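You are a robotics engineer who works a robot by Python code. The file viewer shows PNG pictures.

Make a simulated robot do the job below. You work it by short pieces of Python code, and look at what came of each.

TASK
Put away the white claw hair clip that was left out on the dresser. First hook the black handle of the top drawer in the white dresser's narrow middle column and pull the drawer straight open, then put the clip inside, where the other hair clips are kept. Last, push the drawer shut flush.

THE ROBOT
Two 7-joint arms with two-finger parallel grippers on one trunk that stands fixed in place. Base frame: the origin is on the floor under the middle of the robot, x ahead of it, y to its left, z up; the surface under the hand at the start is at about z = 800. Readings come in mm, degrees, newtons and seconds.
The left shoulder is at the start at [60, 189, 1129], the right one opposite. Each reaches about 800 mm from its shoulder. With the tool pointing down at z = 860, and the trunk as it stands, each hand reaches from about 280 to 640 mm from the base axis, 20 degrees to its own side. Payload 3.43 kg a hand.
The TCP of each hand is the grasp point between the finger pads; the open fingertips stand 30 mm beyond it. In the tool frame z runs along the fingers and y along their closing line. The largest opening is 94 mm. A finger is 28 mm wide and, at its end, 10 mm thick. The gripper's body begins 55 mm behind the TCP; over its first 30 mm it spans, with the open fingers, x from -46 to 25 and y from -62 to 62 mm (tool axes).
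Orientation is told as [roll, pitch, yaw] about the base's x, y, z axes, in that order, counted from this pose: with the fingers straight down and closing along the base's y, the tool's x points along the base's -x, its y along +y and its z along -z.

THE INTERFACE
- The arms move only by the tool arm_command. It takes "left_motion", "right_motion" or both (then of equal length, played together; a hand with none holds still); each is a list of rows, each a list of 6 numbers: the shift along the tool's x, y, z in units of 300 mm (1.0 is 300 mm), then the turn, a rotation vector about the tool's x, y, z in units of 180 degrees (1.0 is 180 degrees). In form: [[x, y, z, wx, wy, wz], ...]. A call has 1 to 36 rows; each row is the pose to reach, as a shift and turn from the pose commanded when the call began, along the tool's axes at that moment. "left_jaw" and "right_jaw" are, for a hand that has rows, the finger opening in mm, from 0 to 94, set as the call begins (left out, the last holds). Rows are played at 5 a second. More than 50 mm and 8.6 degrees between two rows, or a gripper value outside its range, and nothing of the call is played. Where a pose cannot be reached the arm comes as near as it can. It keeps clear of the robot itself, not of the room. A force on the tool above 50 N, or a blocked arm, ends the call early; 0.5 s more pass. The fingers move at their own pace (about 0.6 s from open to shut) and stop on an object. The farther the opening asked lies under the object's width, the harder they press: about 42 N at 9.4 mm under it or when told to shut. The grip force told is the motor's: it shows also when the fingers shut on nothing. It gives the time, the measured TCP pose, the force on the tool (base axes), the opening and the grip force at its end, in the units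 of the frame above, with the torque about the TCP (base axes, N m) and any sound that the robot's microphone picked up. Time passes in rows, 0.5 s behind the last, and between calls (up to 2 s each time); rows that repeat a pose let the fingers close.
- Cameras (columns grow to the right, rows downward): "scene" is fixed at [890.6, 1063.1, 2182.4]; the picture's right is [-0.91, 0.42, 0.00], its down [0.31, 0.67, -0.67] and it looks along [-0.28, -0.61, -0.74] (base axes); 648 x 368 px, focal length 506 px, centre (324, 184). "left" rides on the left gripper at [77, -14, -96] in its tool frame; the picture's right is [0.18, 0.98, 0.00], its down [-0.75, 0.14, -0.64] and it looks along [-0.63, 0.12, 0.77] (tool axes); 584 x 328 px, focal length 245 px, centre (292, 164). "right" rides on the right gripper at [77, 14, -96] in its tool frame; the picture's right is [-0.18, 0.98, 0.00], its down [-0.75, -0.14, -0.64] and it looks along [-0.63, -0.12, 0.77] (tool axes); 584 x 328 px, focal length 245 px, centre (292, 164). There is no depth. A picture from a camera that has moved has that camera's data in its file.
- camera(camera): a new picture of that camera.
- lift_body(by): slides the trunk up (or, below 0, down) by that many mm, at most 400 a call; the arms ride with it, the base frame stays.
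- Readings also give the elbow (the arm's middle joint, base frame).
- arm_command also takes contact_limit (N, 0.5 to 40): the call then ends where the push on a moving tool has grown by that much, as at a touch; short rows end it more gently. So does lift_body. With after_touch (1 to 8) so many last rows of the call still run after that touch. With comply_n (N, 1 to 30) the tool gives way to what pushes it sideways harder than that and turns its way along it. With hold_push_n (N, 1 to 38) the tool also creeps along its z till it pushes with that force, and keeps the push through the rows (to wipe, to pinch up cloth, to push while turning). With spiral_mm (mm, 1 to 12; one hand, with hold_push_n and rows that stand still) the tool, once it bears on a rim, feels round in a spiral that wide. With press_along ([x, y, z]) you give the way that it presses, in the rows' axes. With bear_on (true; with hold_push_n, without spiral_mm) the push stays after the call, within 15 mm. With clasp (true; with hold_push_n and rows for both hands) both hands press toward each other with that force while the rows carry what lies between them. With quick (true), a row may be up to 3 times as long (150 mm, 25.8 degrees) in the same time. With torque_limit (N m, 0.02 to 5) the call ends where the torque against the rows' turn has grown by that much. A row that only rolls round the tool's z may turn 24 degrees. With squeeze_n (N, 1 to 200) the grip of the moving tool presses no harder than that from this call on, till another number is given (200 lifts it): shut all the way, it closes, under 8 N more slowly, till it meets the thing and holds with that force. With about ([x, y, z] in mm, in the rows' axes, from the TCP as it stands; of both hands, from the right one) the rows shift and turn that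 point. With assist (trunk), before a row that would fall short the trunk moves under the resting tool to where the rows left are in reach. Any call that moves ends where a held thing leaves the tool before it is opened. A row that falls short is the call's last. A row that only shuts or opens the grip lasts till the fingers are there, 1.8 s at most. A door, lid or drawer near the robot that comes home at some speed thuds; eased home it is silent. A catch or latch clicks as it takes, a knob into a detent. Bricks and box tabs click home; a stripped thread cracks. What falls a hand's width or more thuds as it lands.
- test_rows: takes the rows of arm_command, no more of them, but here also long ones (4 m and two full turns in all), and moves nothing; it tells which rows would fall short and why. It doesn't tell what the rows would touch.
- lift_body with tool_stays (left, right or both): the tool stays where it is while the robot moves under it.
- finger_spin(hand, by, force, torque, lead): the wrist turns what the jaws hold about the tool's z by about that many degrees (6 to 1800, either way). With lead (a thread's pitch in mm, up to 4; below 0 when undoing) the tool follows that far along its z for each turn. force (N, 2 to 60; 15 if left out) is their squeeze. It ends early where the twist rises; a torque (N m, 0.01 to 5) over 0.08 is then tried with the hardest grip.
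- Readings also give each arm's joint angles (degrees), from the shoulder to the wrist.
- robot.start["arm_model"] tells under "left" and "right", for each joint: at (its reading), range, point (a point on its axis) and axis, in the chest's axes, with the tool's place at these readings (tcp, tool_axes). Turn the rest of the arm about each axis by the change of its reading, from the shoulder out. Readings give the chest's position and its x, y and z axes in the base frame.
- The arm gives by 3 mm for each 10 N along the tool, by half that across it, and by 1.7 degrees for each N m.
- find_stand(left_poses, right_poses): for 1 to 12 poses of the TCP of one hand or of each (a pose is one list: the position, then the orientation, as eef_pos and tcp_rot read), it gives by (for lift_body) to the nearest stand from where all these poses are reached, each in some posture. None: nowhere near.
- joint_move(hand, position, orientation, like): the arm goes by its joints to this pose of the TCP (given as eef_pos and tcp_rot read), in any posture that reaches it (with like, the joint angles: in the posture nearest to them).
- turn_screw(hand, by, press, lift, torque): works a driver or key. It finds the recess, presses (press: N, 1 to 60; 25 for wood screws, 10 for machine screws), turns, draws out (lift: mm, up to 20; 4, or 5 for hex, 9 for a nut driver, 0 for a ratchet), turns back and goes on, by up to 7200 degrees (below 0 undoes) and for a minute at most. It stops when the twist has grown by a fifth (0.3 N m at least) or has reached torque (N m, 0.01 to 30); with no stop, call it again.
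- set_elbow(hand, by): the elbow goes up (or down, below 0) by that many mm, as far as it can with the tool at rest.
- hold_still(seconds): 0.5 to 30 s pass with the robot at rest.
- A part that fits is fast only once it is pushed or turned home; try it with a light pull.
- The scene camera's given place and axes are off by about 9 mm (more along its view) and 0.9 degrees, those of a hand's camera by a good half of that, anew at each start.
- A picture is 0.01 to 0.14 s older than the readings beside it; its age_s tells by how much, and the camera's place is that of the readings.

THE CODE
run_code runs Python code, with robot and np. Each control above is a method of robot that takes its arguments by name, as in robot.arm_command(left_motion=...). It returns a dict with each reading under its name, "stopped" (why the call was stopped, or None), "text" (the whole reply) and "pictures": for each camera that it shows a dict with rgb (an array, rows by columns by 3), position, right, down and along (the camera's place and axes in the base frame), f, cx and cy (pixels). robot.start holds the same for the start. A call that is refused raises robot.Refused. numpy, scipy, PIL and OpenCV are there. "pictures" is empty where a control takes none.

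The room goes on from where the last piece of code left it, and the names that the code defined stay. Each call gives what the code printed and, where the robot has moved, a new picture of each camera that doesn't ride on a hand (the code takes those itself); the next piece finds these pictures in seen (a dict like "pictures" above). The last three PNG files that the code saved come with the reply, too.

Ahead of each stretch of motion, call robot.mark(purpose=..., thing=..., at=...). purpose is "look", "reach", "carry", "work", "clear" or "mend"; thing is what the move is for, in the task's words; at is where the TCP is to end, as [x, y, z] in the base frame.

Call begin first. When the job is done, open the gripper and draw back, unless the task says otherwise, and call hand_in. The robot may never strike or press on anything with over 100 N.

Request:
begin()

```text
The code runs in /workdir/runs/start0.
t: 0.0
left_eef_pos: [399.5, 212.2, 1044.2]
left_tcp_rot: [0.1, 0.1, -0.1]
left_ft_force: [0.9, -1.2, 0.3]
left_wrist_torque: [0.0, 0.02, 0.0]
left_width: 93.9
left_finger_force: 0.0
left_joint angles: [3.8, 8.4, 16.6, 109.4, 0.0, 45.6, -3.8]
left_elbow: [184.3, 195.4, 1415.6]
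right_eef_pos: [281.7, -330.0, 1084.2]
right_tcp_rot: [0.0, 0.1, 0.1]
right_ft_force: [0.1, 0.9, -0.4]
right_wrist_torque: [0.0, 0.03, 0.01]
right_width: 93.9
right_finger_force: 0.0
right_joint angles: [32.7, 1.4, -1.4, 132.3, 0.0, 47.7, -32.7]
right_elbow: [94.3, -209.2, 1443.4]
trunk travel left (down, up): [-701.0, 289.0]
chest position: [1.7, 0.5, 1128.8]
chest axes: [[1.0, 0.0004, -0.0009], [-0.0004, 1.0, 0.0002], [0.0009, -0.0002, 1.0]]
at 0 s; pictures: scene
```

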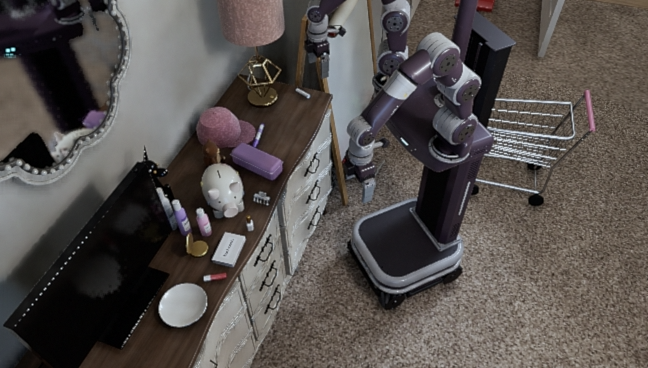

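```python
from PIL import Image
import numpy as np
print(robot.start.keys())
print(robot.start['arm_model'])
s=robot.start['pictures']['scene']
print({k:v for k,v in s.items() if k!='rgb'})
Image.fromarray(s['rgb']).crop((150,60,400,368)).resize((1000,1232),Image.LANCZOS).save('s.png')
for c in ['left','right']:
    r=robot.camera(camera=c)
    p=r['pictures'][c]
    print({k:v for k,v in p.items() if k!='rgb'})
    Image.fromarray(p['rgb']).resize((1168,656),Image.LANCZOS).save(c+'.png')
    globals()['p0_'+c]=p
```

```text
dict_keys(['stopped', 'text', 't', 'left_eef_pos', 'left_tcp_rot', 'left_ft_force', 'left_wrist_torque', 'left_width', 'left_finger_force', 'left_joint angles', 'left_elbow', 'right_eef_pos', 'right_tcp_rot', 'right_ft_force', 'right_wrist_torque', 'right_width', 'right_finger_force', 'right_joint angles', 'right_elbow', 'trunk travel left (down, up)', 'chest position', 'chest axes', 'pictures', 'arm_model'])
{'left': {'at': [3.8, 8.39, 16.63, 109.35, 0.0, 45.63, -3.78], 'range': [[-129.0, 129.0], [-18.0, 155.0], [-26.0, 95.0], [2.0, 147.0], [-164.0, 164.0], [-115.0, 55.0], [-172.0, 172.0]], 'point': [[59.1, 189.1, -99.6], [59.0, 189.1, 0.4], [82.0, 190.7, 157.5], [180.3, 197.2, 286.8], [266.2, 202.9, 251.1], [397.5, 211.6, 122.6], [397.6, 211.6, 52.6]], 'axis': [[-0.0009, 0.0002, 1.0], [-0.0663, 0.9978, -0.0003], [-0.0663, 0.9978, -0.0003], [-0.0663, 0.9978, -0.0003], [-0.7138, -0.0472, 0.6987], [-0.0663, 0.9978, -0.0003], [-0.0008, 0.0002, 1.0]], 'slides': [False, False, False, False, False, False, False], 'tcp': [397.7, 211.6, -82.4], 'tool_axes': [[-1.0, -0.0003, -0.0008], [-0.0003, 1.0, -0.0002], [0.0008, -0.0002, -1.0]]}, 'right': {'at': [32.7, 1.42, -1.43, 132.32, -0.01, 47.69, -32.7], 'range': [[-129.0, 129.0], [-18.0, 155.0], [-26.0, 95.0],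 [2.0, 147.0], [-164.0, 164.0], [-115.0, 55.0], [-172.0, 172.0]], 'point': [[59.1, -188.6, -99.5], [59.0, -188.6, 0.5], [62.2, -190.6, 159.2], [91.2, -209.3, 318.0], [164.8, -256.5, 285.5], [279.3, -330.0, 161.8], [279.4, -330.1, 91.8]], 'axis': [[0.0009, -0.0002, -1.0], [0.5403, 0.8415, 0.0003], [0.5403, 0.8415, 0.0003], [0.5403, 0.8415, 0.0003], [0.6228, -0.3997, -0.6726], [0.5401, 0.8416, 0.0001], [0.0007, -0.0004, -1.0]], 'slides': [False, False, False, False, False, False, False], 'tcp': [279.5, -330.1, -43.2], 'tool_axes': [[-1.0, -0.0001, -0.0007], [-0.0001, 1.0, -0.0004], [0.0007, -0.0004, -1.0]]}}
{'position': array([ 890.6, 1063.1, 2182.4]), 'right': array([-0.9094,  0.4159,  0.    ]), 'down': array([ 0.3073,  0.6719, -0.6739]), 'along': array([-0.2803, -0.6128, -0.7389]), 'f': 505.5, 'cx': 324.0, 'cy': 184.0, 'age_s': 0.083}
{'position': array([ 323.3,  196.8, 1141.2]), 'right': array([-1.849e-01,  9.828e-01,  7.000e-04]), 'down': array([0.7539, 0.1414, 0.6416]), 'along': array([ 0.6305,  0.1191, -0.767 ]), 'f': 244.6, 'cx': 292.0, 'cy': 164.0, 'age_s': 0.043}
{'position': array([ 205.1, -315.2, 1179.7]), 'right': array([1.817e-01, 9.834e-01, 9.000e-04]), 'down': array([ 0.7548, -0.1401,  0.6409]), 'along': array([ 0.6303, -0.1158, -0.7676]), 'f': 244.6, 'cx': 292.0, 'cy': 164.0, 'age_s': 0.028}
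at 0 s; pictures: s.png, left.png, right.png
```

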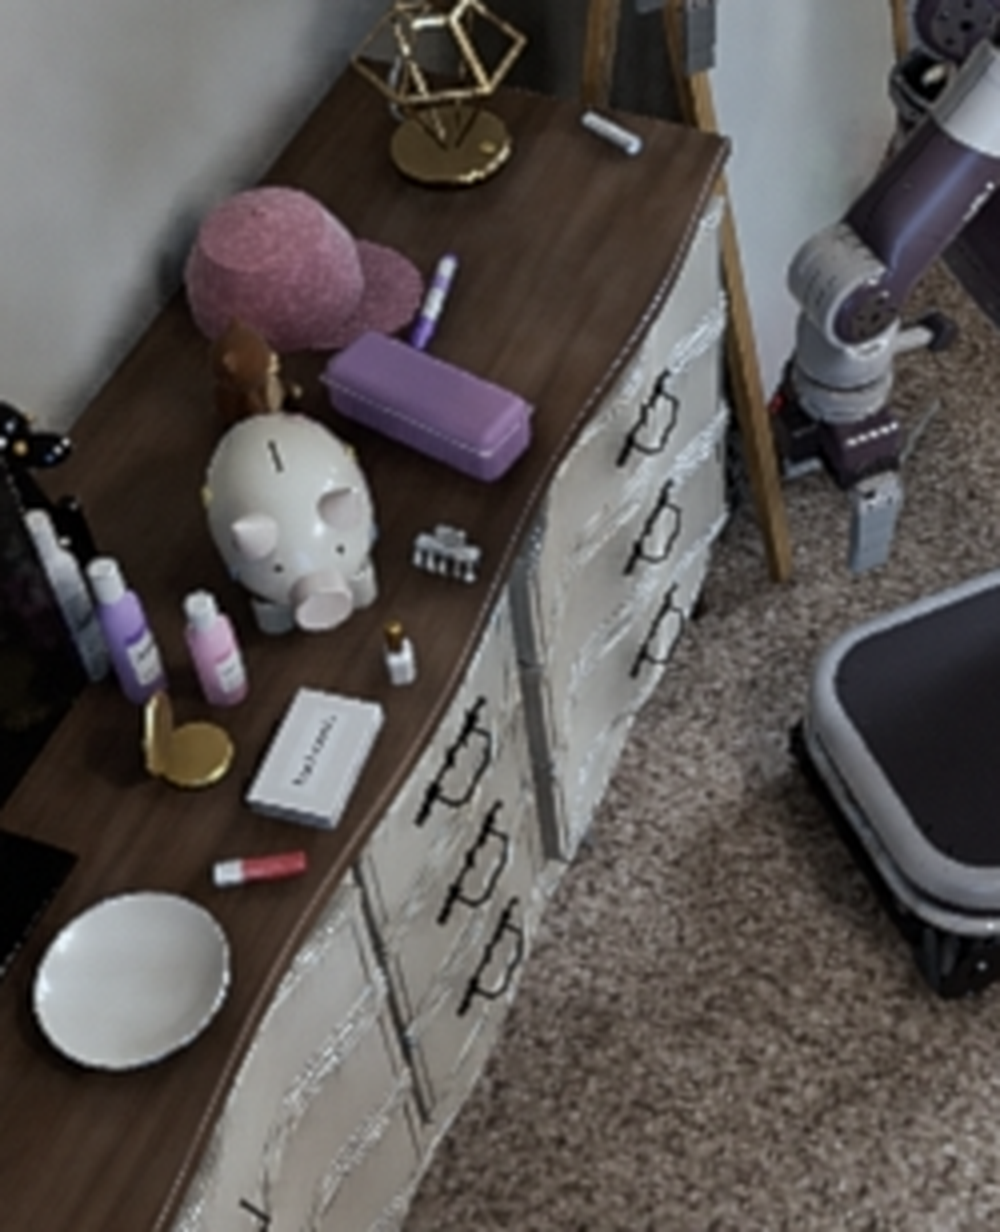

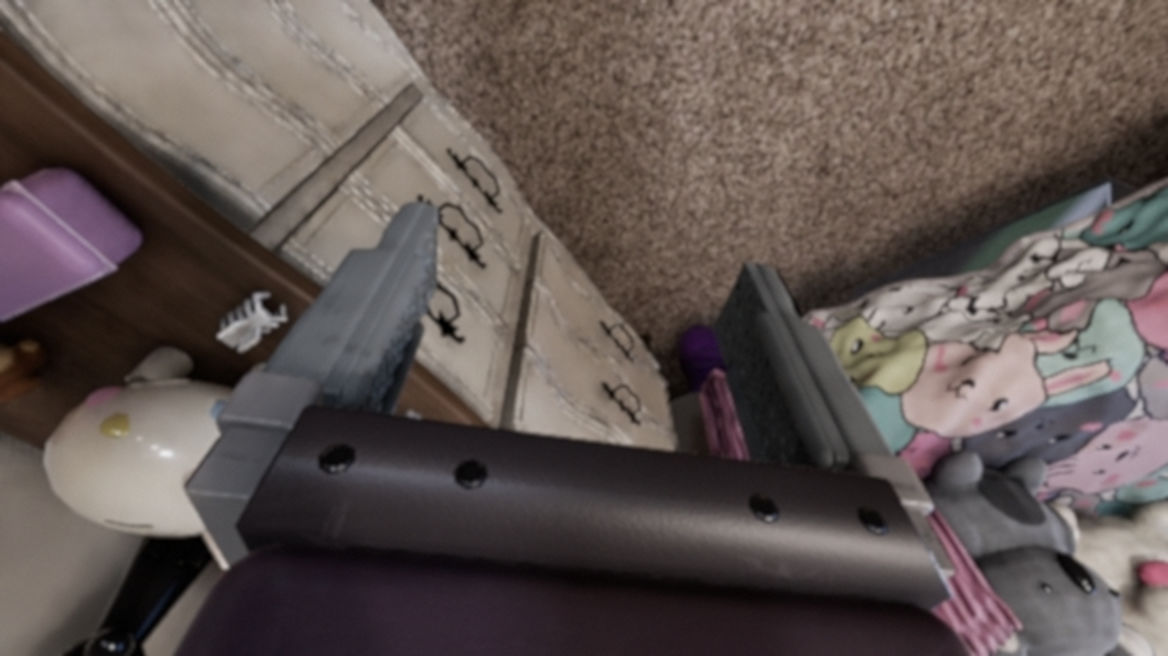

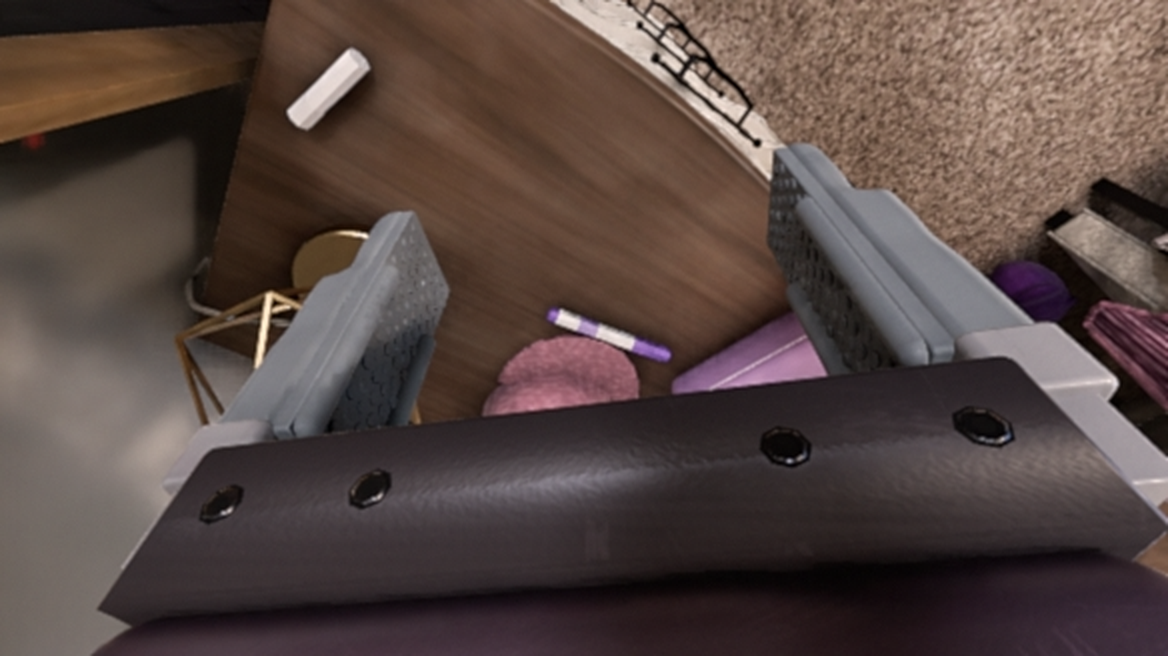

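```python
S0=robot.start['pictures']['scene']
def ray(p,u,v):
    d=p['along']+p['right']*(u-p['cx'])/p['f']+p['down']*(v-p['cy'])/p['f']
    return np.array(p['position'],float), d/np.linalg.norm(d)
def onz(p,u,v,z):
    o,d=ray(p,u,v); return o+d*(z-o[2])/d[2]
def tri(obs):
    A=np.zeros((3,3));b=np.zeros(3)
    for p,u,v in obs:
        o,d=ray(p,u,v);M=np.eye(3)-np.outer(d,d);A+=M;b+=M@o
    X=np.linalg.solve(A,b)
    res=[]
    for p,u,v in obs:
        o,d=ray(p,u,v);res.append(np.linalg.norm(np.cross(X-o,d)))
    return X.round(1),np.round(res,1)
def proj(p,X):
    v=np.array(X,float)-p['position'];z=v@p['along']
    return np.array([p['cx']+p['f']*(v@p['right'])/z,p['cy']+p['f']*(v@p['down'])/z])
from PIL import ImageDraw
def crop(p,box,k,name,pts=[],grid=10):
    im=Image.fromarray(p['rgb']).crop(box).resize(((box[2]-box[0])*k,(box[3]-box[1])*k),Image.BICUBIC)
    d=ImageDraw.Draw(im)
    if grid:
        for u in range((box[0]//grid+1)*grid,box[2],grid):
            x=(u-box[0])*k; d.line([(x,0),(x,8)],fill='yellow'); d.text((x+2,8),str(u),fill='yellow')
        for v in range((box[1]//grid+1)*grid,box[3],grid):
            y=(v-box[1])*k; d.line([(0,y),(8,y)],fill='yellow'); d.text((10,y-4),str(v),fill='yellow')
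    for q in pts:
        x=(q[0]-box[0])*k;y=(q[1]-box[1])*k
        d.ellipse([x-3,y-3,x+3,y+3],outline='red')
    im.save(name)
print('clip',tri([(S0,261.5,198.5),(p0_left,126,161)]))
print('chalk',tri([(S0,303,93.2),(p0_right,164,44)]))
print('marker',tri([(S0,262,124.5),(p0_right,275,157.5)]))
print('bottom handle end L',tri([(S0,265.5,312.5),(p0_left,250,105.5)]))
print('bottom handle end R',tri([(S0,278.5,285),(p0_left,224,75)]))
print('mid handle end L',tri([(S0,260.3,290),(p0_left,242,133)]))
print('top handle end L',tri([(S0,254.8,266),(p0_left,231.5,170.5)]))
crop(S0,(230,180,310,320),10,'s.png')
crop(p0_left,(90,60,280,230),6,'left.png')
crop(p0_right,(280,0,400,100),10,'right.png')
```

```text
clip (array([613.5, -33.4, 857.1]), array([23.6, 23.6]))
chalk (array([ 262.2, -477.8,  896.8]), array([19., 19.]))
marker (array([ 471.1, -405.2,  856. ]), array([20.3, 20.3]))
bottom handle end L (array([700.4, 126.7, 430.8]), array([7.2, 7.2]))
bottom handle end R (array([613.5,  45.7, 444.3]), array([9.4, 9.4]))
mid handle end L (array([703.2, 123.9, 589.1]), array([9.6, 9.6]))
top handle end L (array([706.5, 122. , 738.9]), array([11.9, 11.9]))
at 0 s; pictures: s.png, left.png, right.png
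```

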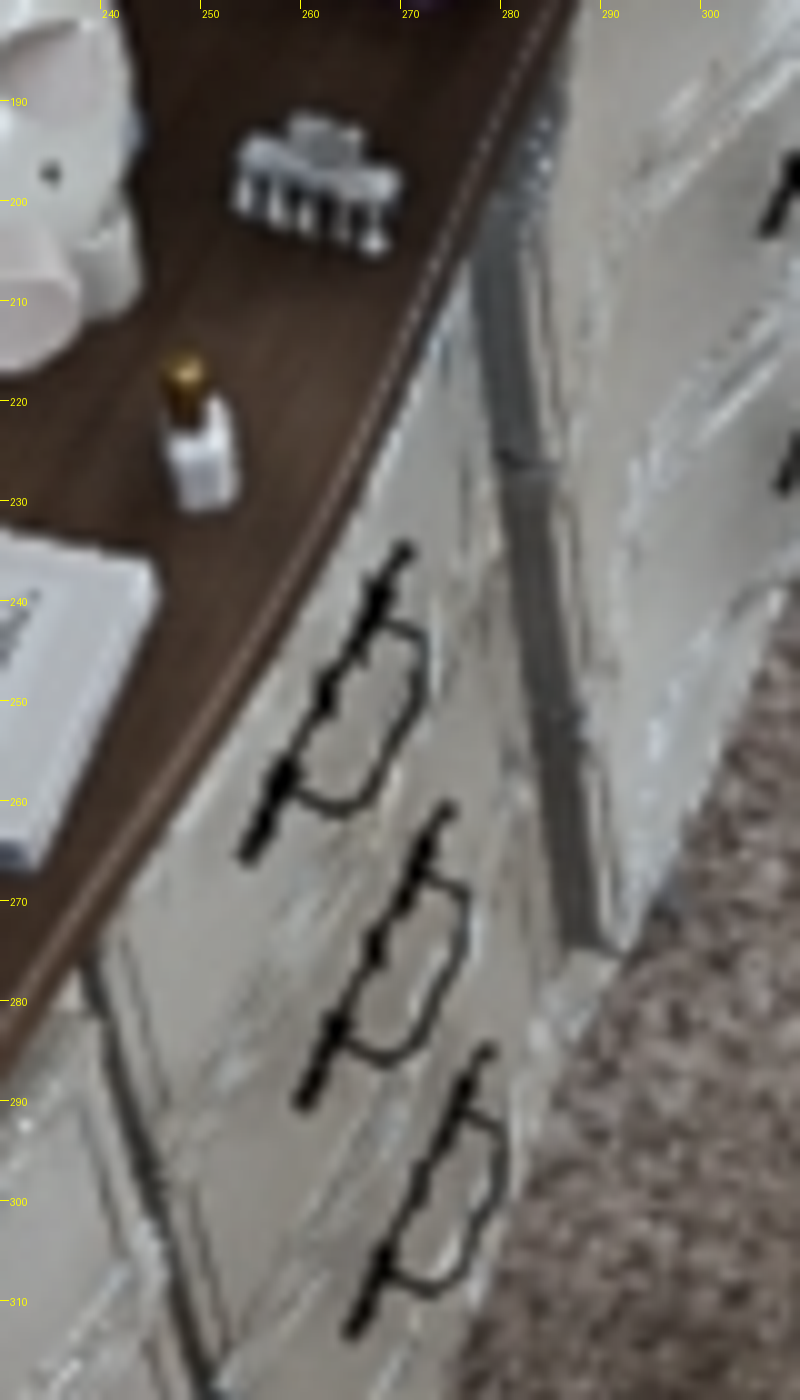

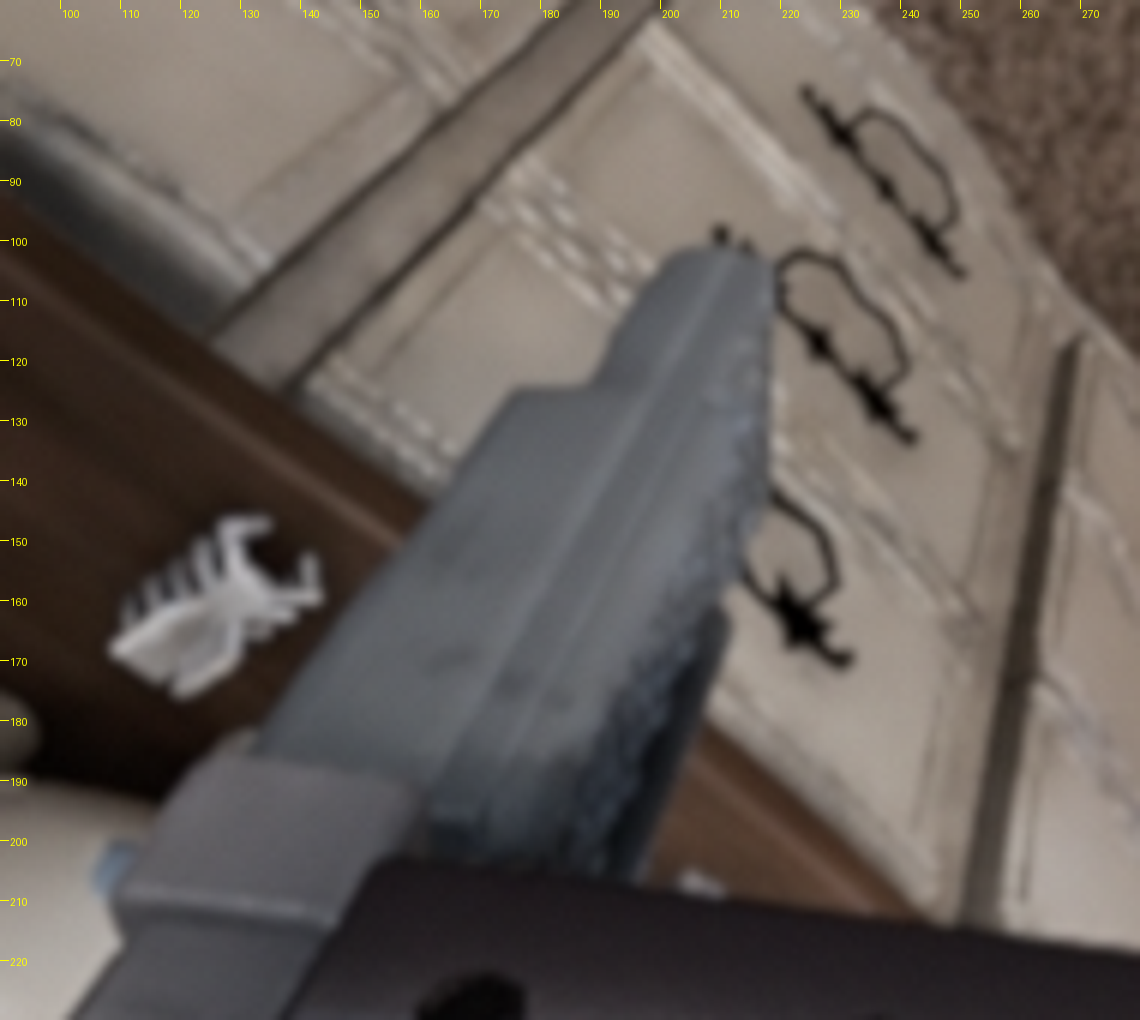

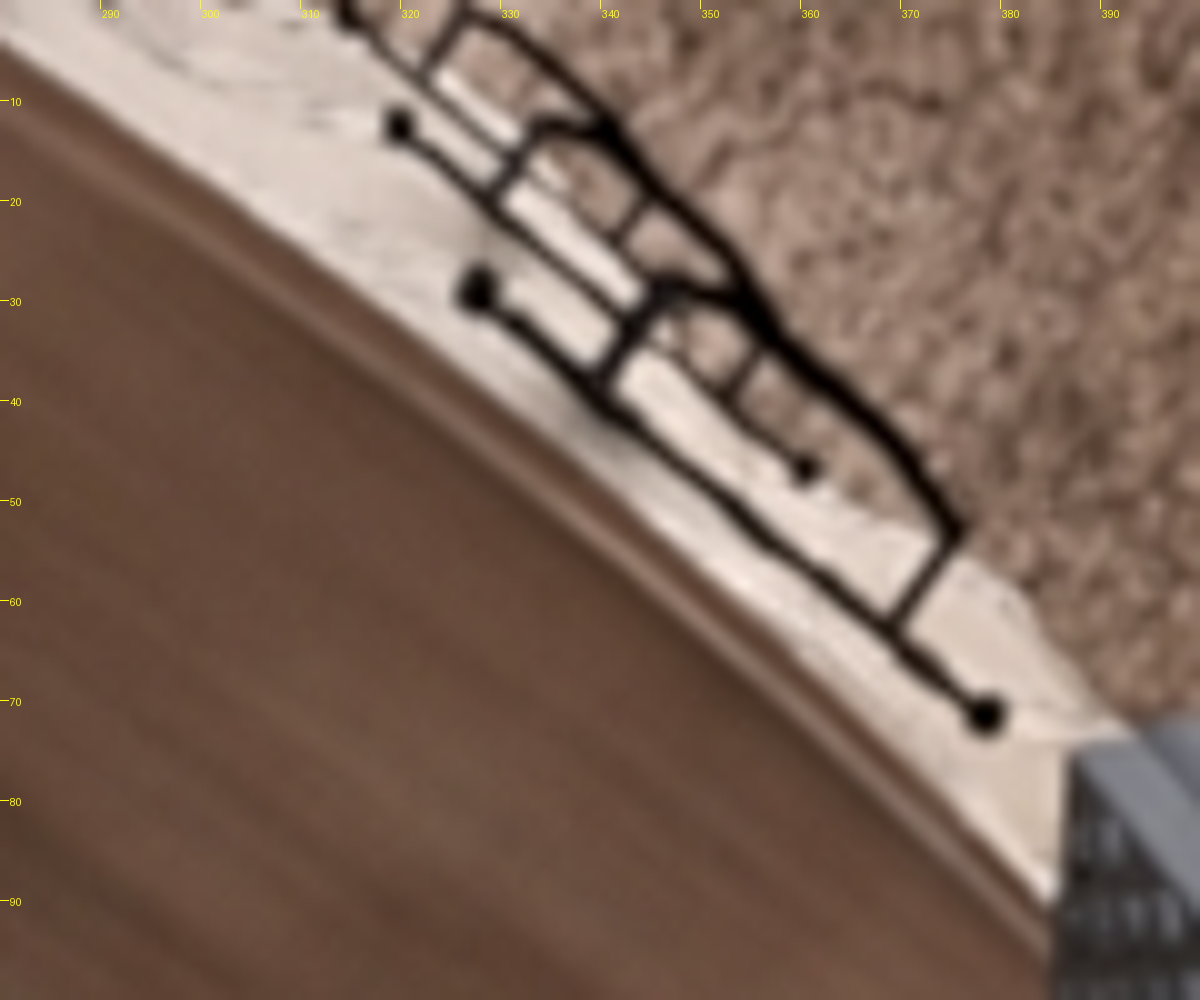

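```python
from scipy.spatial.transform import Rotation as Rot
R0=np.diag([-1.,1,-1])
def Rof(rpy): return Rot.from_euler('xyz',rpy,degrees=True).as_matrix()@R0
def rpyof(R): return Rot.from_matrix(R@R0.T).as_euler('xyz',degrees=True)
st=robot.start
pts=[]
for h in ['left','right']:
    P=np.array(st[h+'_eef_pos']);R=Rof(st[h+'_tcp_rot'])
    for sy in (-1,1):
        for sx in (-1,1):
            X=P+R@np.array([sx*14,sy*52,30]);pts.append(proj(S0,X));print(h,sy,sx,X.round(),pts[-1].round(1))
crop(S0,(240,40,400,220),7,'s.png',pts)
crop(p0_left,(0,0,360,290),4,'left.png',grid=20)
crop(p0_right,(80,0,440,220),4,'right.png',grid=20)
```

```text
left -1 -1 [ 413.  160. 1014.] [343.1 195.1]
left -1 1 [ 385.  160. 1014.] [351.2 192.2]
left 1 -1 [ 414.  264. 1014.] [358.5 219.3]
left 1 1 [ 386.  264. 1014.] [367.  216.2]
right -1 -1 [ 296. -382. 1054.] [307.9  78.5]
right -1 1 [ 268. -382. 1054.] [314.8  76.7]
right 1 -1 [ 296. -278. 1054.] [319.4  94.2]
right 1 1 [ 268. -278. 1054.] [326.4  92.2]
at 0 s; pictures: s.png, left.png, right.png
```

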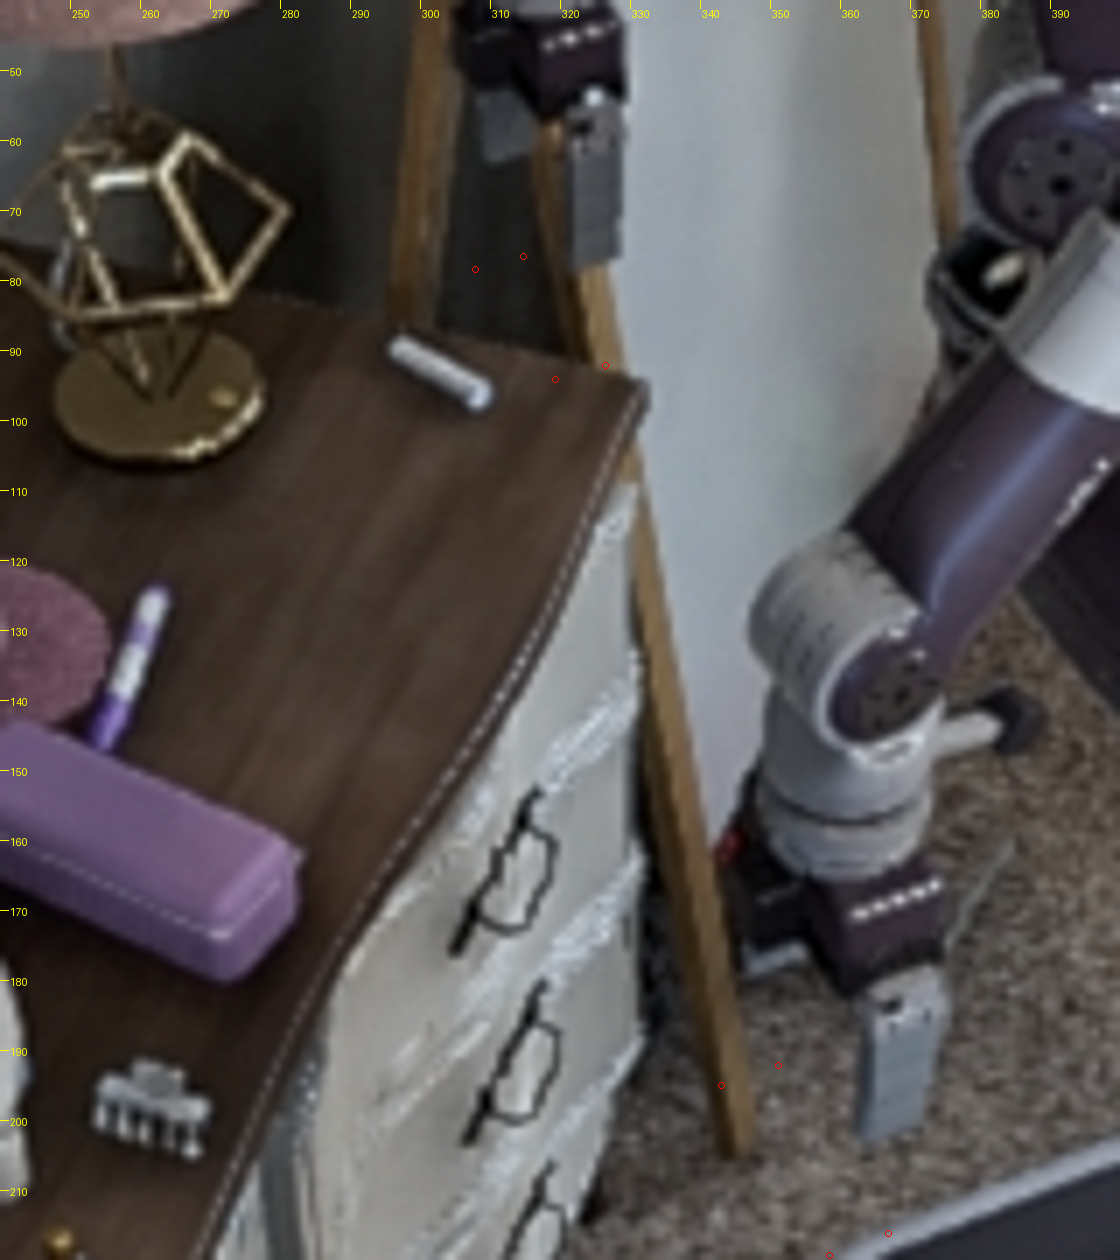

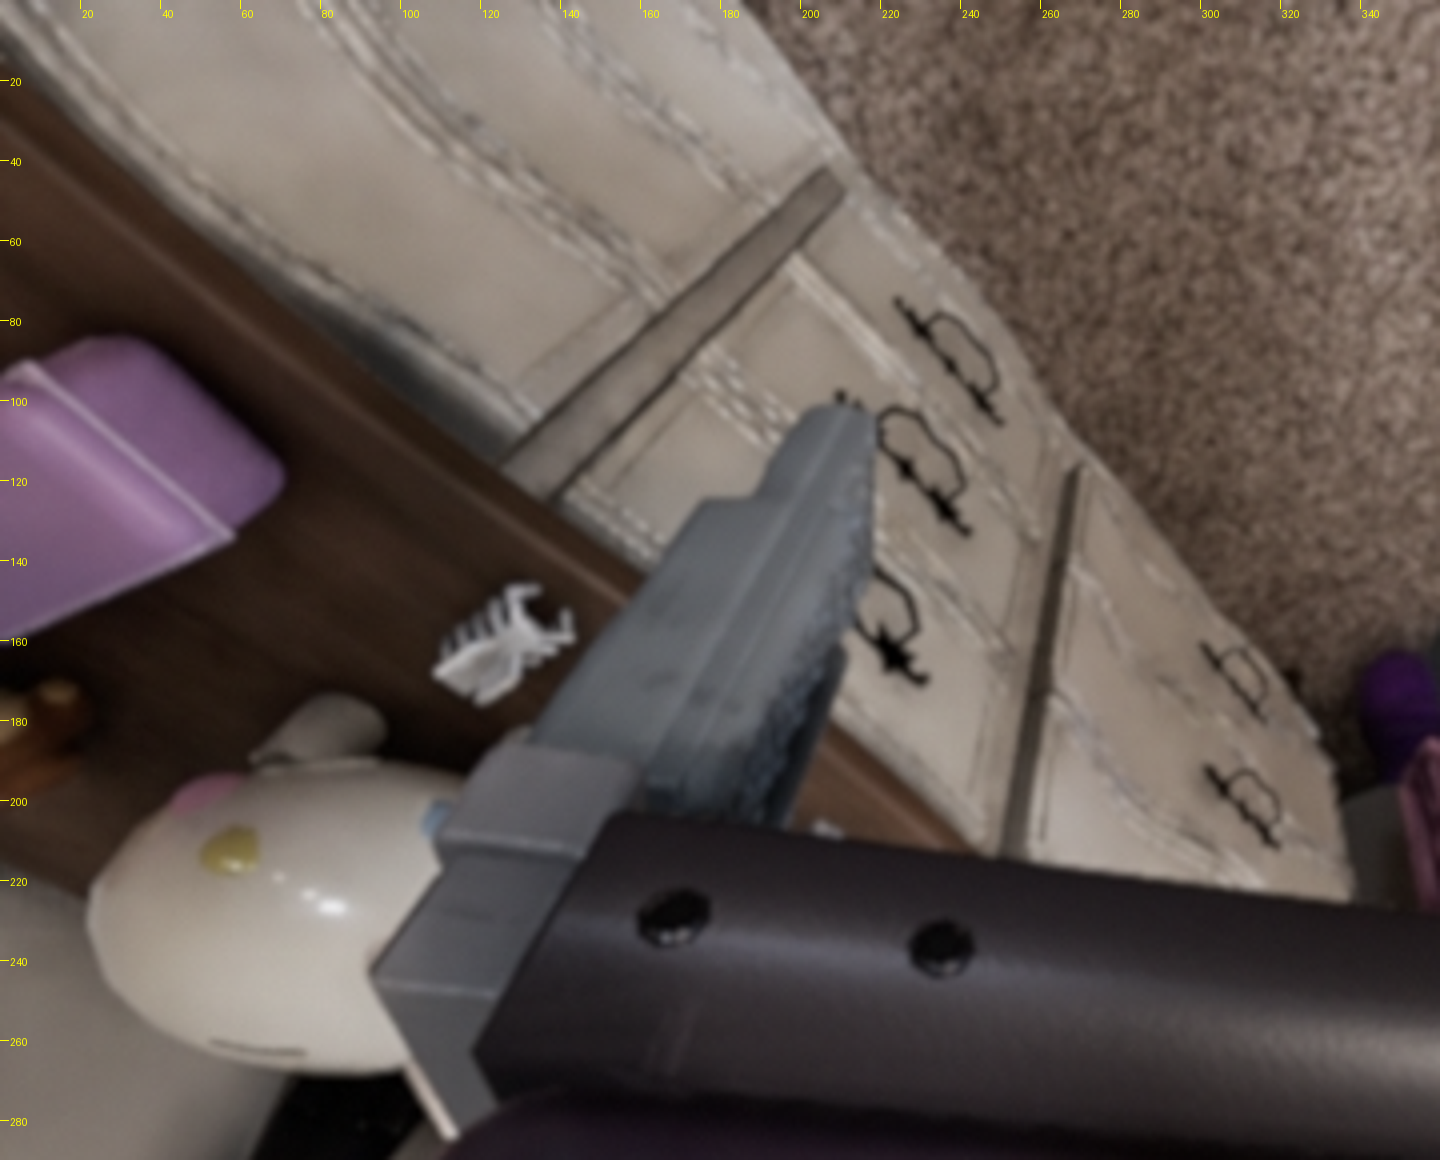

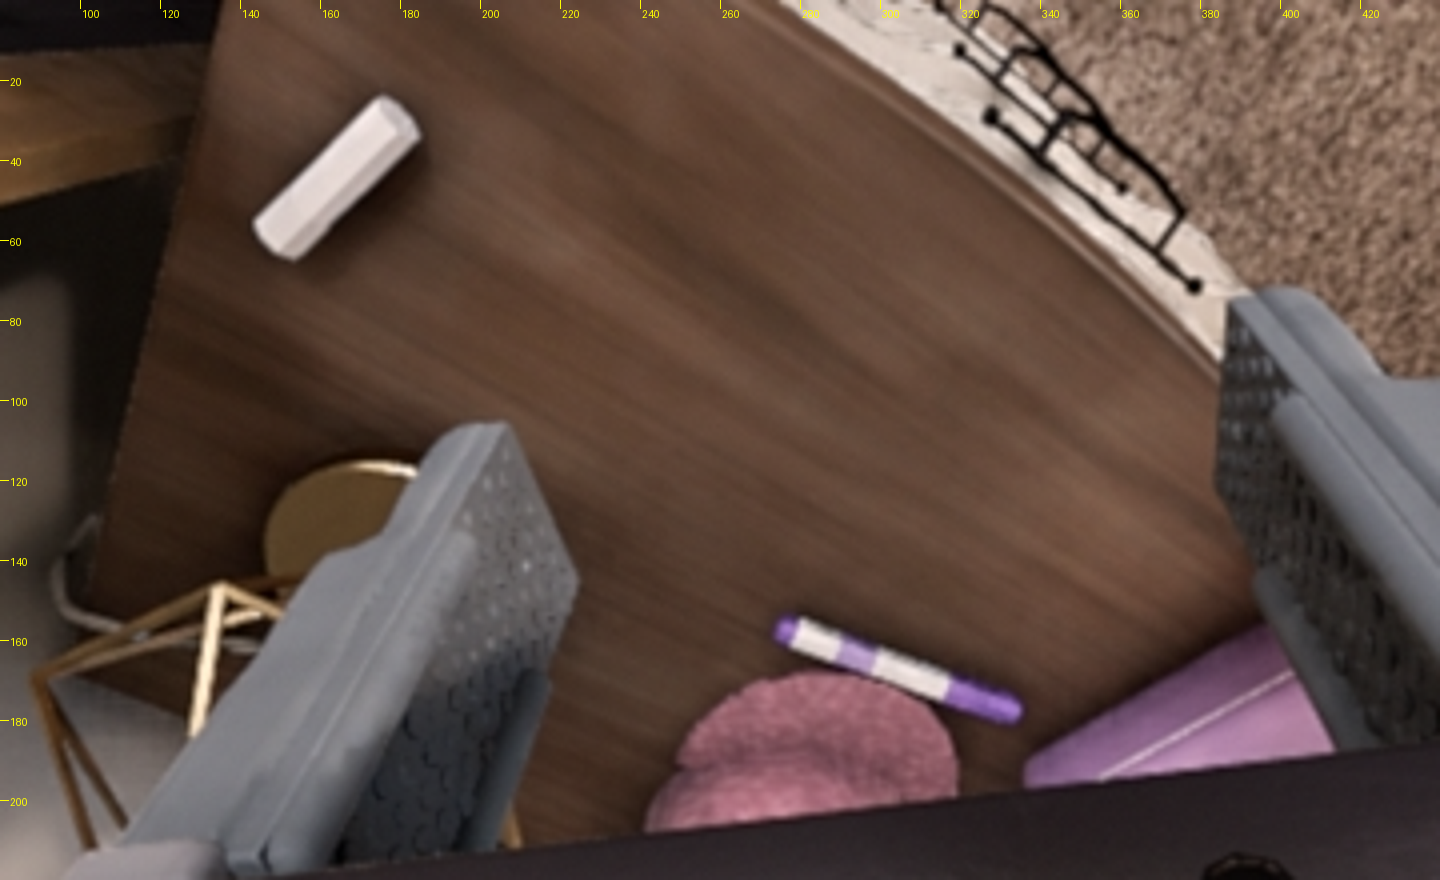

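```python
for h,p in (('left',p0_left),('right',p0_right)):
    P=np.array(st[h+'_eef_pos']);R=Rof(st[h+'_tcp_rot']);pts=[]
    for sy in (-1,1):
        for sx in (-1,1):
            X=P+R@np.array([sx*14,sy*47,30]);pts.append(proj(p,X));print(h,sy,sx,pts[-1].round(1))
    crop(p,(160,50,440,240),5,h+'.png',pts)
```

```text
left -1 -1 [214.4 134.6]
left -1 1 [213.7  91.8]
left 1 -1 [359.4 157. ]
left 1 1 [376.6 120.4]
right -1 -1 [224.4 158.8]
right -1 1 [207.2 122.1]
right 1 -1 [370.5 136.7]
right 1 1 [371.5  94. ]
at 0 s; pictures: left.png, right.png
```

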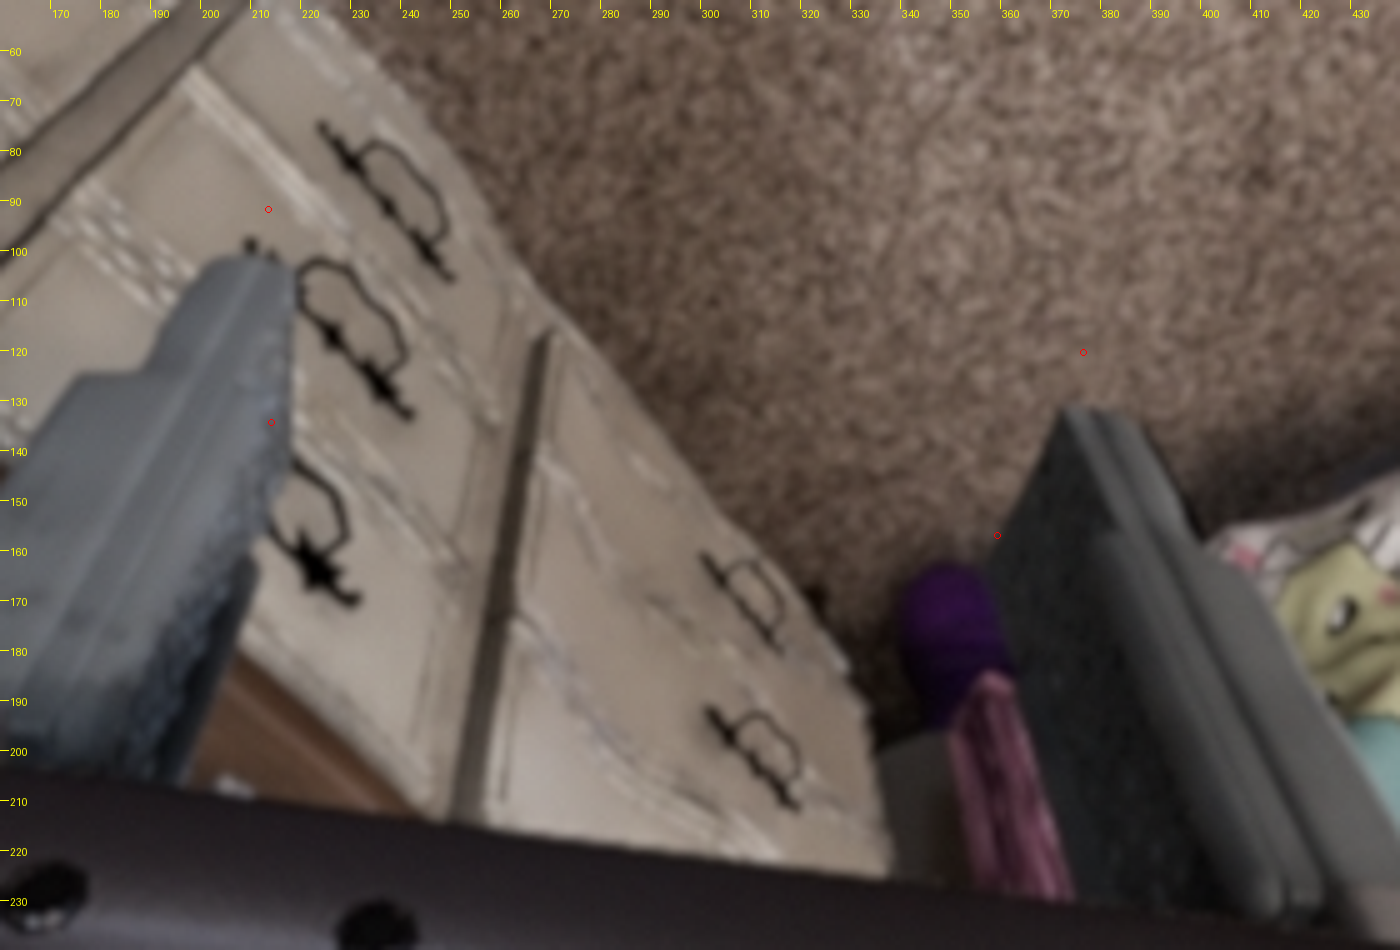

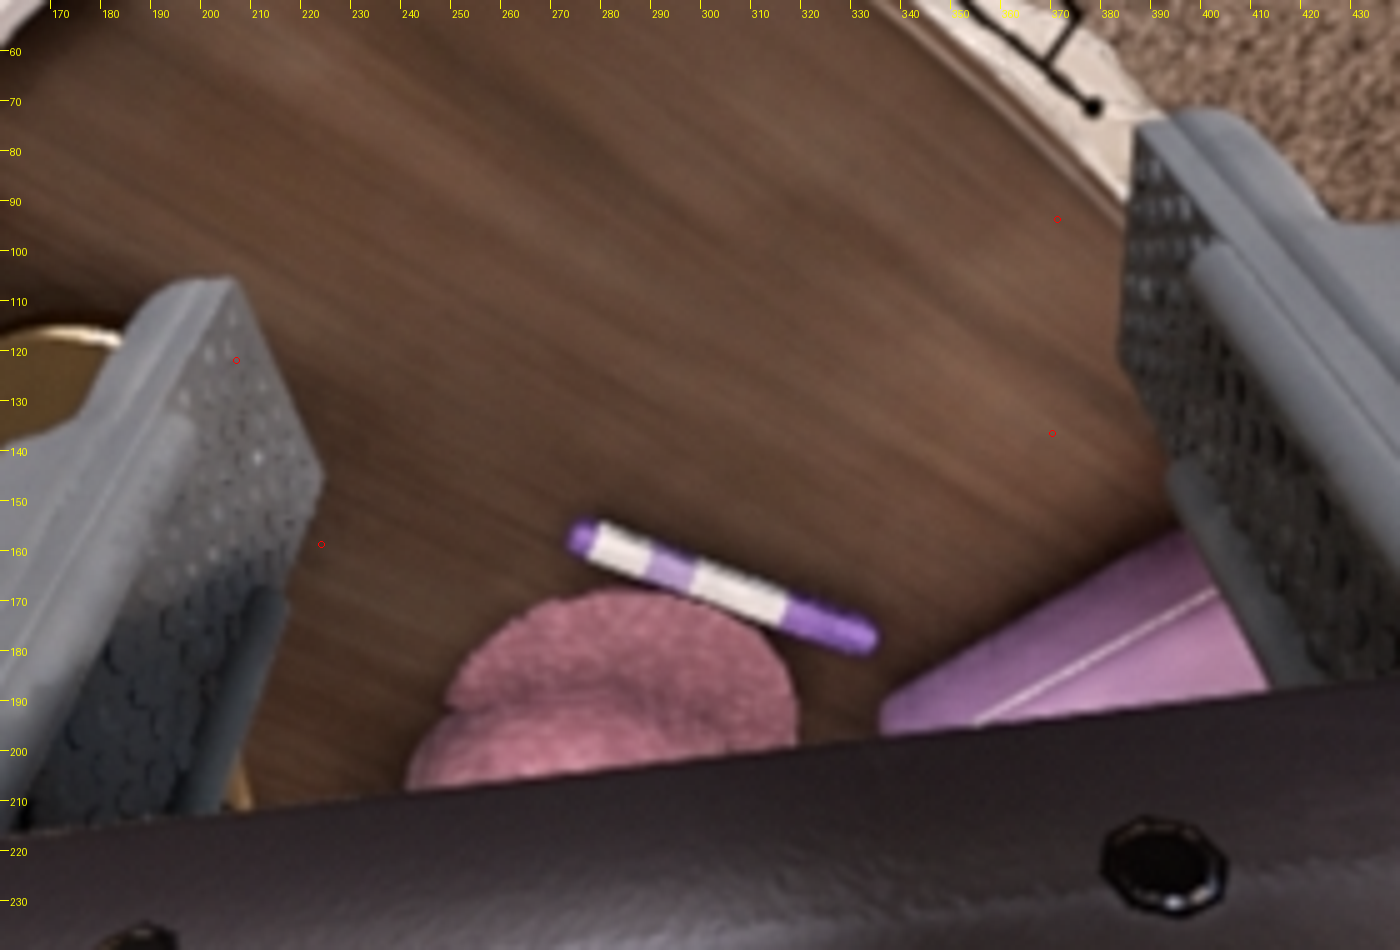

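```python
from scipy.optimize import least_squares
def corr(p,c):
    B=np.array([p['right'],p['down'],p['along']],float).T
    U,_,Vt=np.linalg.svd(B);B=U@Vt
    B2=B@Rot.from_rotvec(np.radians(c[:3])).as_matrix()
    q=dict(p);q['position']=np.array(p['position'],float)+B@c[3:6];q['right'],q['down'],q['along']=B2.T
    return q
PICS={'S0':('scene',S0),'L0':('left',p0_left),'R0':('right',p0_right)}
OBS={ # name: {pic:(u,v)}
'tR':{'S0':(270.5,235.0)},
'tL':{'S0':(254.7,265.7),'L0':(231,169.8)},
'mR':{'S0':(274.8,261.0),'L0':(210.2,99.0)},
'mL':{'S0':(260.3,290.2),'L0':(242,132.8)},
'bR':{'S0':(278.5,285.0),'L0':(224.3,75.3)},
'bL':{'S0':(265.2,313.2),'L0':(250.3,105.3)},
'rtR':{'S0':(316.4,153.3),'R0':(327.8,29)},
'rtL':{'S0':(305,175.7),'R0':(378.6,71.5)},
'rmR':{'S0':(317.4,180.7),'R0':(320,12.7)},
'rmL':{'S0':(306.9,202.9),'R0':(360.4,46.8)},
'rbR':{'S0':(318.4,206.7),'R0':(314.7,1.2)},
'chalk':{'S0':(303,93.3),'R0':(164,44.5)},
'mk1':{'S0':(262.4,124.6),'R0':(276,157.5)},
'mk2':{'S0':(256.9,140.3),'R0':(317,172.2)},
'pc1':{'S0':(272.1,173.6),'L0':(58.3,134.3)},
'pc2':{'S0':(283.1,162.1),'L0':(6.8,91.3)},
'sl1':{'S0':(218,170.5),'L0':(52.5,260.8)},
'sl2':{'S0':(220.3,177.8),'L0':(76.3,263)},
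}
def tp(h,t,s=st): return np.array(s[h+'_eef_pos'])+Rof(s[h+'_tcp_rot'])@np.array(t,float)
KNOWN=[('S0','left',(-14,55,30),(363,203.3),1.0),('S0','left',(14,55,30),(371.5,201.3),1.0),
('S0','right',(-14,55,30),(321.8,78),1.0),('S0','right',(14,55,30),(328.5,76.3),1.0),
('S0','right',(-14,-47,30),(309,63.3),1.0),('S0','right',(14,-47,30),(315.5,61.7),1.0),
('R0','right',(14,-47,30),(206.7,105.5),1.5),('R0','right',(-14,-47,30),(224.8,145),1.5),('R0','right',(14,47,30),(387,74.5),1.5),('R0','right',(-14,47,30),(383.7,122),1.5),
('L0','left',(14,-47,30),(218.6,103),1.5),('L0','left',(-14,-47,30),(218,143),2.5),('L0','left',(14,47,30),(372.6,131.5),1.5),('L0','left',(-14,47,30),(356,166),3)]
VERT=[('tR','mR'),('mR','bR'),('tL','mL'),('mL','bL'),('rtR','rmR'),('rmR','rbR'),('rtL','rmL')]
LEVEL=[('tR','tL'),('mR','mL'),('bR','bL'),('rtR','rtL'),('rmR','rmL'),('mk1','mk2')]
CI={'scene':0,'left':1,'right':2}
def fit(verbose=True):
    global CAL,PT
    names=list(OBS)
    X0=[]
    for n in names:
        ob=[(PICS[k][1],*uv) for k,uv in OBS[n].items()]
        X0.append(tri(ob)[0] if len(ob)>1 else onz(*ob[0],730))
    def f(x,det=False):
        C=x[:18].reshape(3,6);g=x[18:21];P=dict(zip(names,x[21:].reshape(-1,3)))
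        cams={k:corr(p,C[CI[c]]) for k,(c,p) in PICS.items()}
        r=[];
        for n in names:
            for k,uv in OBS[n].items():
                e=proj(cams[k],P[n])-uv; r+=list(e/0.6)
                if det: print(n,k,e.round(1),P[n].round(1))
        for k,h,t,uv,sg in KNOWN:
            t=np.array(t,float);t=t+np.sign(t)*g
            e=proj(cams[k],tp(h,t))-uv; r+=list(e/sg)
            if det: print(k,h,t.round(1),e.round(1))
        for a,b in VERT: r+=list((P[a]-P[b])[:2]/1.0)
        for a,b in LEVEL: r.append((P[a]-P[b])[2]/0.5)
        r+=list(C[0]/[.9,.9,.9,9,9,15])+list(C[1]/[.5,.5,.5,5,5,8])+list(C[2]/[.5,.5,.5,5,5,8])+list(g/[1,0.7,1])
        return np.array(r)
    sol=least_squares(f,np.r_[np.zeros(21),np.ravel(X0)],loss='soft_l1',f_scale=2)
    CAL=dict(zip(CI,sol.x[:18].reshape(3,6)));PT=dict(zip(names,sol.x[21:].reshape(-1,3)))
    if verbose: f(sol.x,True)
    print({k:v.round(2) for k,v in CAL.items()},sol.x[18:21].round(2),sol.cost)
fit()
```

```text
tR S0 [-0.1  0.3] [644.6  23.7 681.9]
tL S0 [-0.  -0.3] [739.1 118.1 681.9]
tL L0 [0. 0.] [739.1 118.1 681.9]
mR S0 [-0.2  0. ] [644.8  23.8 509.2]
mR L0 [-0.2 -0.2] [644.8  23.8 509.2]
mL S0 [-0.1 -0.1] [739.1 118.  509.2]
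mL L0 [0.1 0. ] [739.1 118.  509.2]
bR S0 [0. 0.] [645.   23.7 324.3]
bR L0 [ 0.2 -0.2] [645.   23.7 324.3]
bL S0 [ 0.2 -0.1] [739.1 117.9 324.3]
bL L0 [0.1 0.2] [739.1 117.9 324.3]
rtR S0 [ 0.1 -0.1] [ 324.4 -276.3  683.7]
rtR R0 [0.1 0.1] [ 324.4 -276.3  683.7]
rtL S0 [-0.  0.] [ 417.4 -183.3  683.7]
rtL R0 [-0.  -0.2] [ 417.4 -183.3  683.7]
rmR S0 [0.2 0. ] [ 324.5 -276.2  511.3]
rmR R0 [-0.1 -0.2] [ 324.5 -276.2  511.3]
rmL S0 [-0.1 -0. ] [ 417.2 -183.2  511.3]
rmL R0 [0.  0.1] [ 417.2 -183.2  511.3]
rbR S0 [0.2 0.1] [ 324.3 -276.1  326.7]
rbR R0 [-0.1  0.3] [ 324.3 -276.1  326.7]
chalk S0 [-0.2 -0.1] [ 275.8 -515.   806.2]
chalk R0 [ 0.  -0.1] [ 275.8 -515.   806.2]
mk1 S0 [-0.  -0.1] [ 500.1 -404.5  808.3]
mk1 R0 [ 0. -0.] [ 500.1 -404.5  808.3]
mk2 S0 [-0.3 -0.2] [ 551.6 -330.9  808.3]
mk2 R0 [ 0.1 -0.2] [ 551.6 -330.9  808.3]
pc1 S0 [0.2 0.9] [ 570.5 -106.4  843.4]
pc1 L0 [-0.2  0.1] [ 570.5 -106.4  843.4]
pc2 S0 [0. 0.] [ 512.5 -147.5  841. ]
pc2 L0 [-0.  0.] [ 512.5 -147.5  841. ]
sl1 S0 [-0.  -0.1] [ 750.6 -114.3  943.6]
sl1 L0 [ 0. -0.] [ 750.6 -114.3  943.6]
sl2 S0 [-0. -0.] [753.5 -80.8 942.3]
sl2 L0 [ 0. -0.] [753.5 -80.8 942.3]
S0 left [-13.8  55.4  30. ] [0.1 0.3]
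S0 left [13.8 55.4 30. ] [-0.2 -0.9]
S0 right [-13.8  55.4  30. ] [-0.4  0.7]
S0 right [13.8 55.4 30. ] [-0.2  0.3]
S0 right [-13.8 -47.4  30. ] [ 0.6 -0.1]
S0 right [ 13.8 -47.4  30. ] [ 0.9 -0.5]
R0 right [ 13.8 -47.4  30. ] [ 0. -0.]
R0 right [-13.8 -47.4  30. ] [-0.1  1. ]
R0 right [13.8 47.4 30. ] [-0.2 -0.2]
R0 right [-13.8  47.4  30. ] [-0.1 -0. ]
L0 left [ 13.8 -47.4  30. ] [0.1 1. ]
L0 left [-13.8 -47.4  30. ] [ 0.7 -0.6]
L0 left [13.8 47.4 30. ] [-0.3 -0.6]
L0 left [-13.8  47.4  30. ] [ 0.8 -1.9]
{'scene': array([-1.63, -0.27,  0.99, -3.24,  4.27,  0.04]), 'left': array([ 0.4 , -0.17, -0.29,  0.33, -3.35, -9.14]), 'right': array([-0.39, -0.03, -0.32, -3.41,  6.27, 10.47])} [-0.23  0.38  0.01] 10.735362701933035
at 0 s; pictures: none, as the robot has not moved
```

```python
def cam(c,p): return corr(p,CAL[c])
Sc=cam('scene',S0);Lc=cam('left',p0_left);Rc=cam('right',p0_right)
U=np.array([1,1,0])/2**.5;N=np.array([-1,1,0])/2**.5;Z=np.array([0,0,1.])
H=(PT['tR']+PT['tL'])/2;H0=H*[1,1,0]
def D(X,O=None):
    v=np.array(X)-(H0 if O is None else O);return np.array([v@U,v@N,v[2]]).round(1)
def W(u,n,z): return H0+u*U+n*N+z*Z
Hr=(PT['rtR']+PT['rtL'])/2
print(H,Hr)
for q in [(339.5,39.2),(345.5,29.5),(369,63),(375.8,53)]:
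    print('post',D(onz(Rc,*q,Hr[2]),Hr))
for q in [(347,28.5),(354,30),(357,33),(362,37.5),(369,43.5),(375,52)]:
    print(q,[D(onz(Rc,*q,Hr[2]-dz),Hr) for dz in (0,10,20,30)])
# top edge, scene
for q in [(287,180),(278,205),(268,228),(258,246),(248,260),(240,273),(230,288)]:
    print('edge',q,D(onz(Sc,*q,790)))
for q in [(90,93),(125,117),(163,143),(208,181),(243,213)]:
    print('edgeL',q,D(onz(Lc,*q,775)))
crop(Sc,(295,145,330,185),24,'s.png',grid=5)
crop(Sc,(245,228,285,275),22,'s2.png',grid=5)
crop(Lc,(200,90,250,180),12,'left.png',grid=5)
```

```text
[691.89181675  70.90496503 681.91202924] [ 370.8979939  -229.79162176  683.71801176]
post [-37.6  -0.5   0. ]
post [-39.5  17.6   0. ]
post [38.3  0.4  0. ]
post [35.3 20.8  0. ]
(347, 28.5) [array([-38.3,  20.3,   0. ]), array([-35.6,  19.8, -10. ]), array([-32.8,  19.3, -20. ]), array([-30.1,  18.8, -30. ])]
(354, 30) [array([-26.4,  25.7,   0. ]), array([-23.4,  25.3, -10. ]), array([-20.4,  24.9, -20. ]), array([-17.4,  24.5, -30. ])]
(357, 33) [array([-18.5,  25.3,   0. ]), array([-15.3,  24.9, -10. ]), array([-12.1,  24.5, -20. ]), array([ -9.,  24., -30.])]
(362, 37.5) [array([-5.7, 25.1,  0. ]), array([ -2.2,  24.7, -10. ]), array([  1.2,  24.3, -20. ]), array([  4.6,  23.9, -30. ])]
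(369, 43.5) [array([12.3, 25.3,  0. ]), array([ 16.1,  24.9, -10. ]), array([ 19.9,  24.4, -20. ]), array([ 23.7,  24. , -30. ])]
(375, 52) [array([32.7, 21.2,  0. ]), array([ 36.9,  20.7, -10. ]), array([ 41.1,  20.2, -20. ]), array([ 45.3,  19.8, -30. ])]
edge (287, 180) [-246.1   -1.5  790. ]
edge (278, 205) [-128.    13.5  790. ]
edge (268, 228) [-25.6  20.7 790. ]
edge (258, 246) [ 51.9  19.3 790. ]
edge (248, 260) [111.7  11.4 790. ]
edge (240, 273) [163.6   8.2 790. ]
edge (230, 288) [222.    2.5 790. ]
edgeL (90, 93) [-227.6   -3.2  775. ]
edgeL (125, 117) [-171.3    3.6  775. ]
edgeL (163, 143) [-100.8   12.3  775. ]
edgeL (208, 181) [ 13.4   9.6 775. ]
edgeL (243, 213) [132.8   1.  775. ]
at 0 s; pictures: s.png, s2.png, left.png
```

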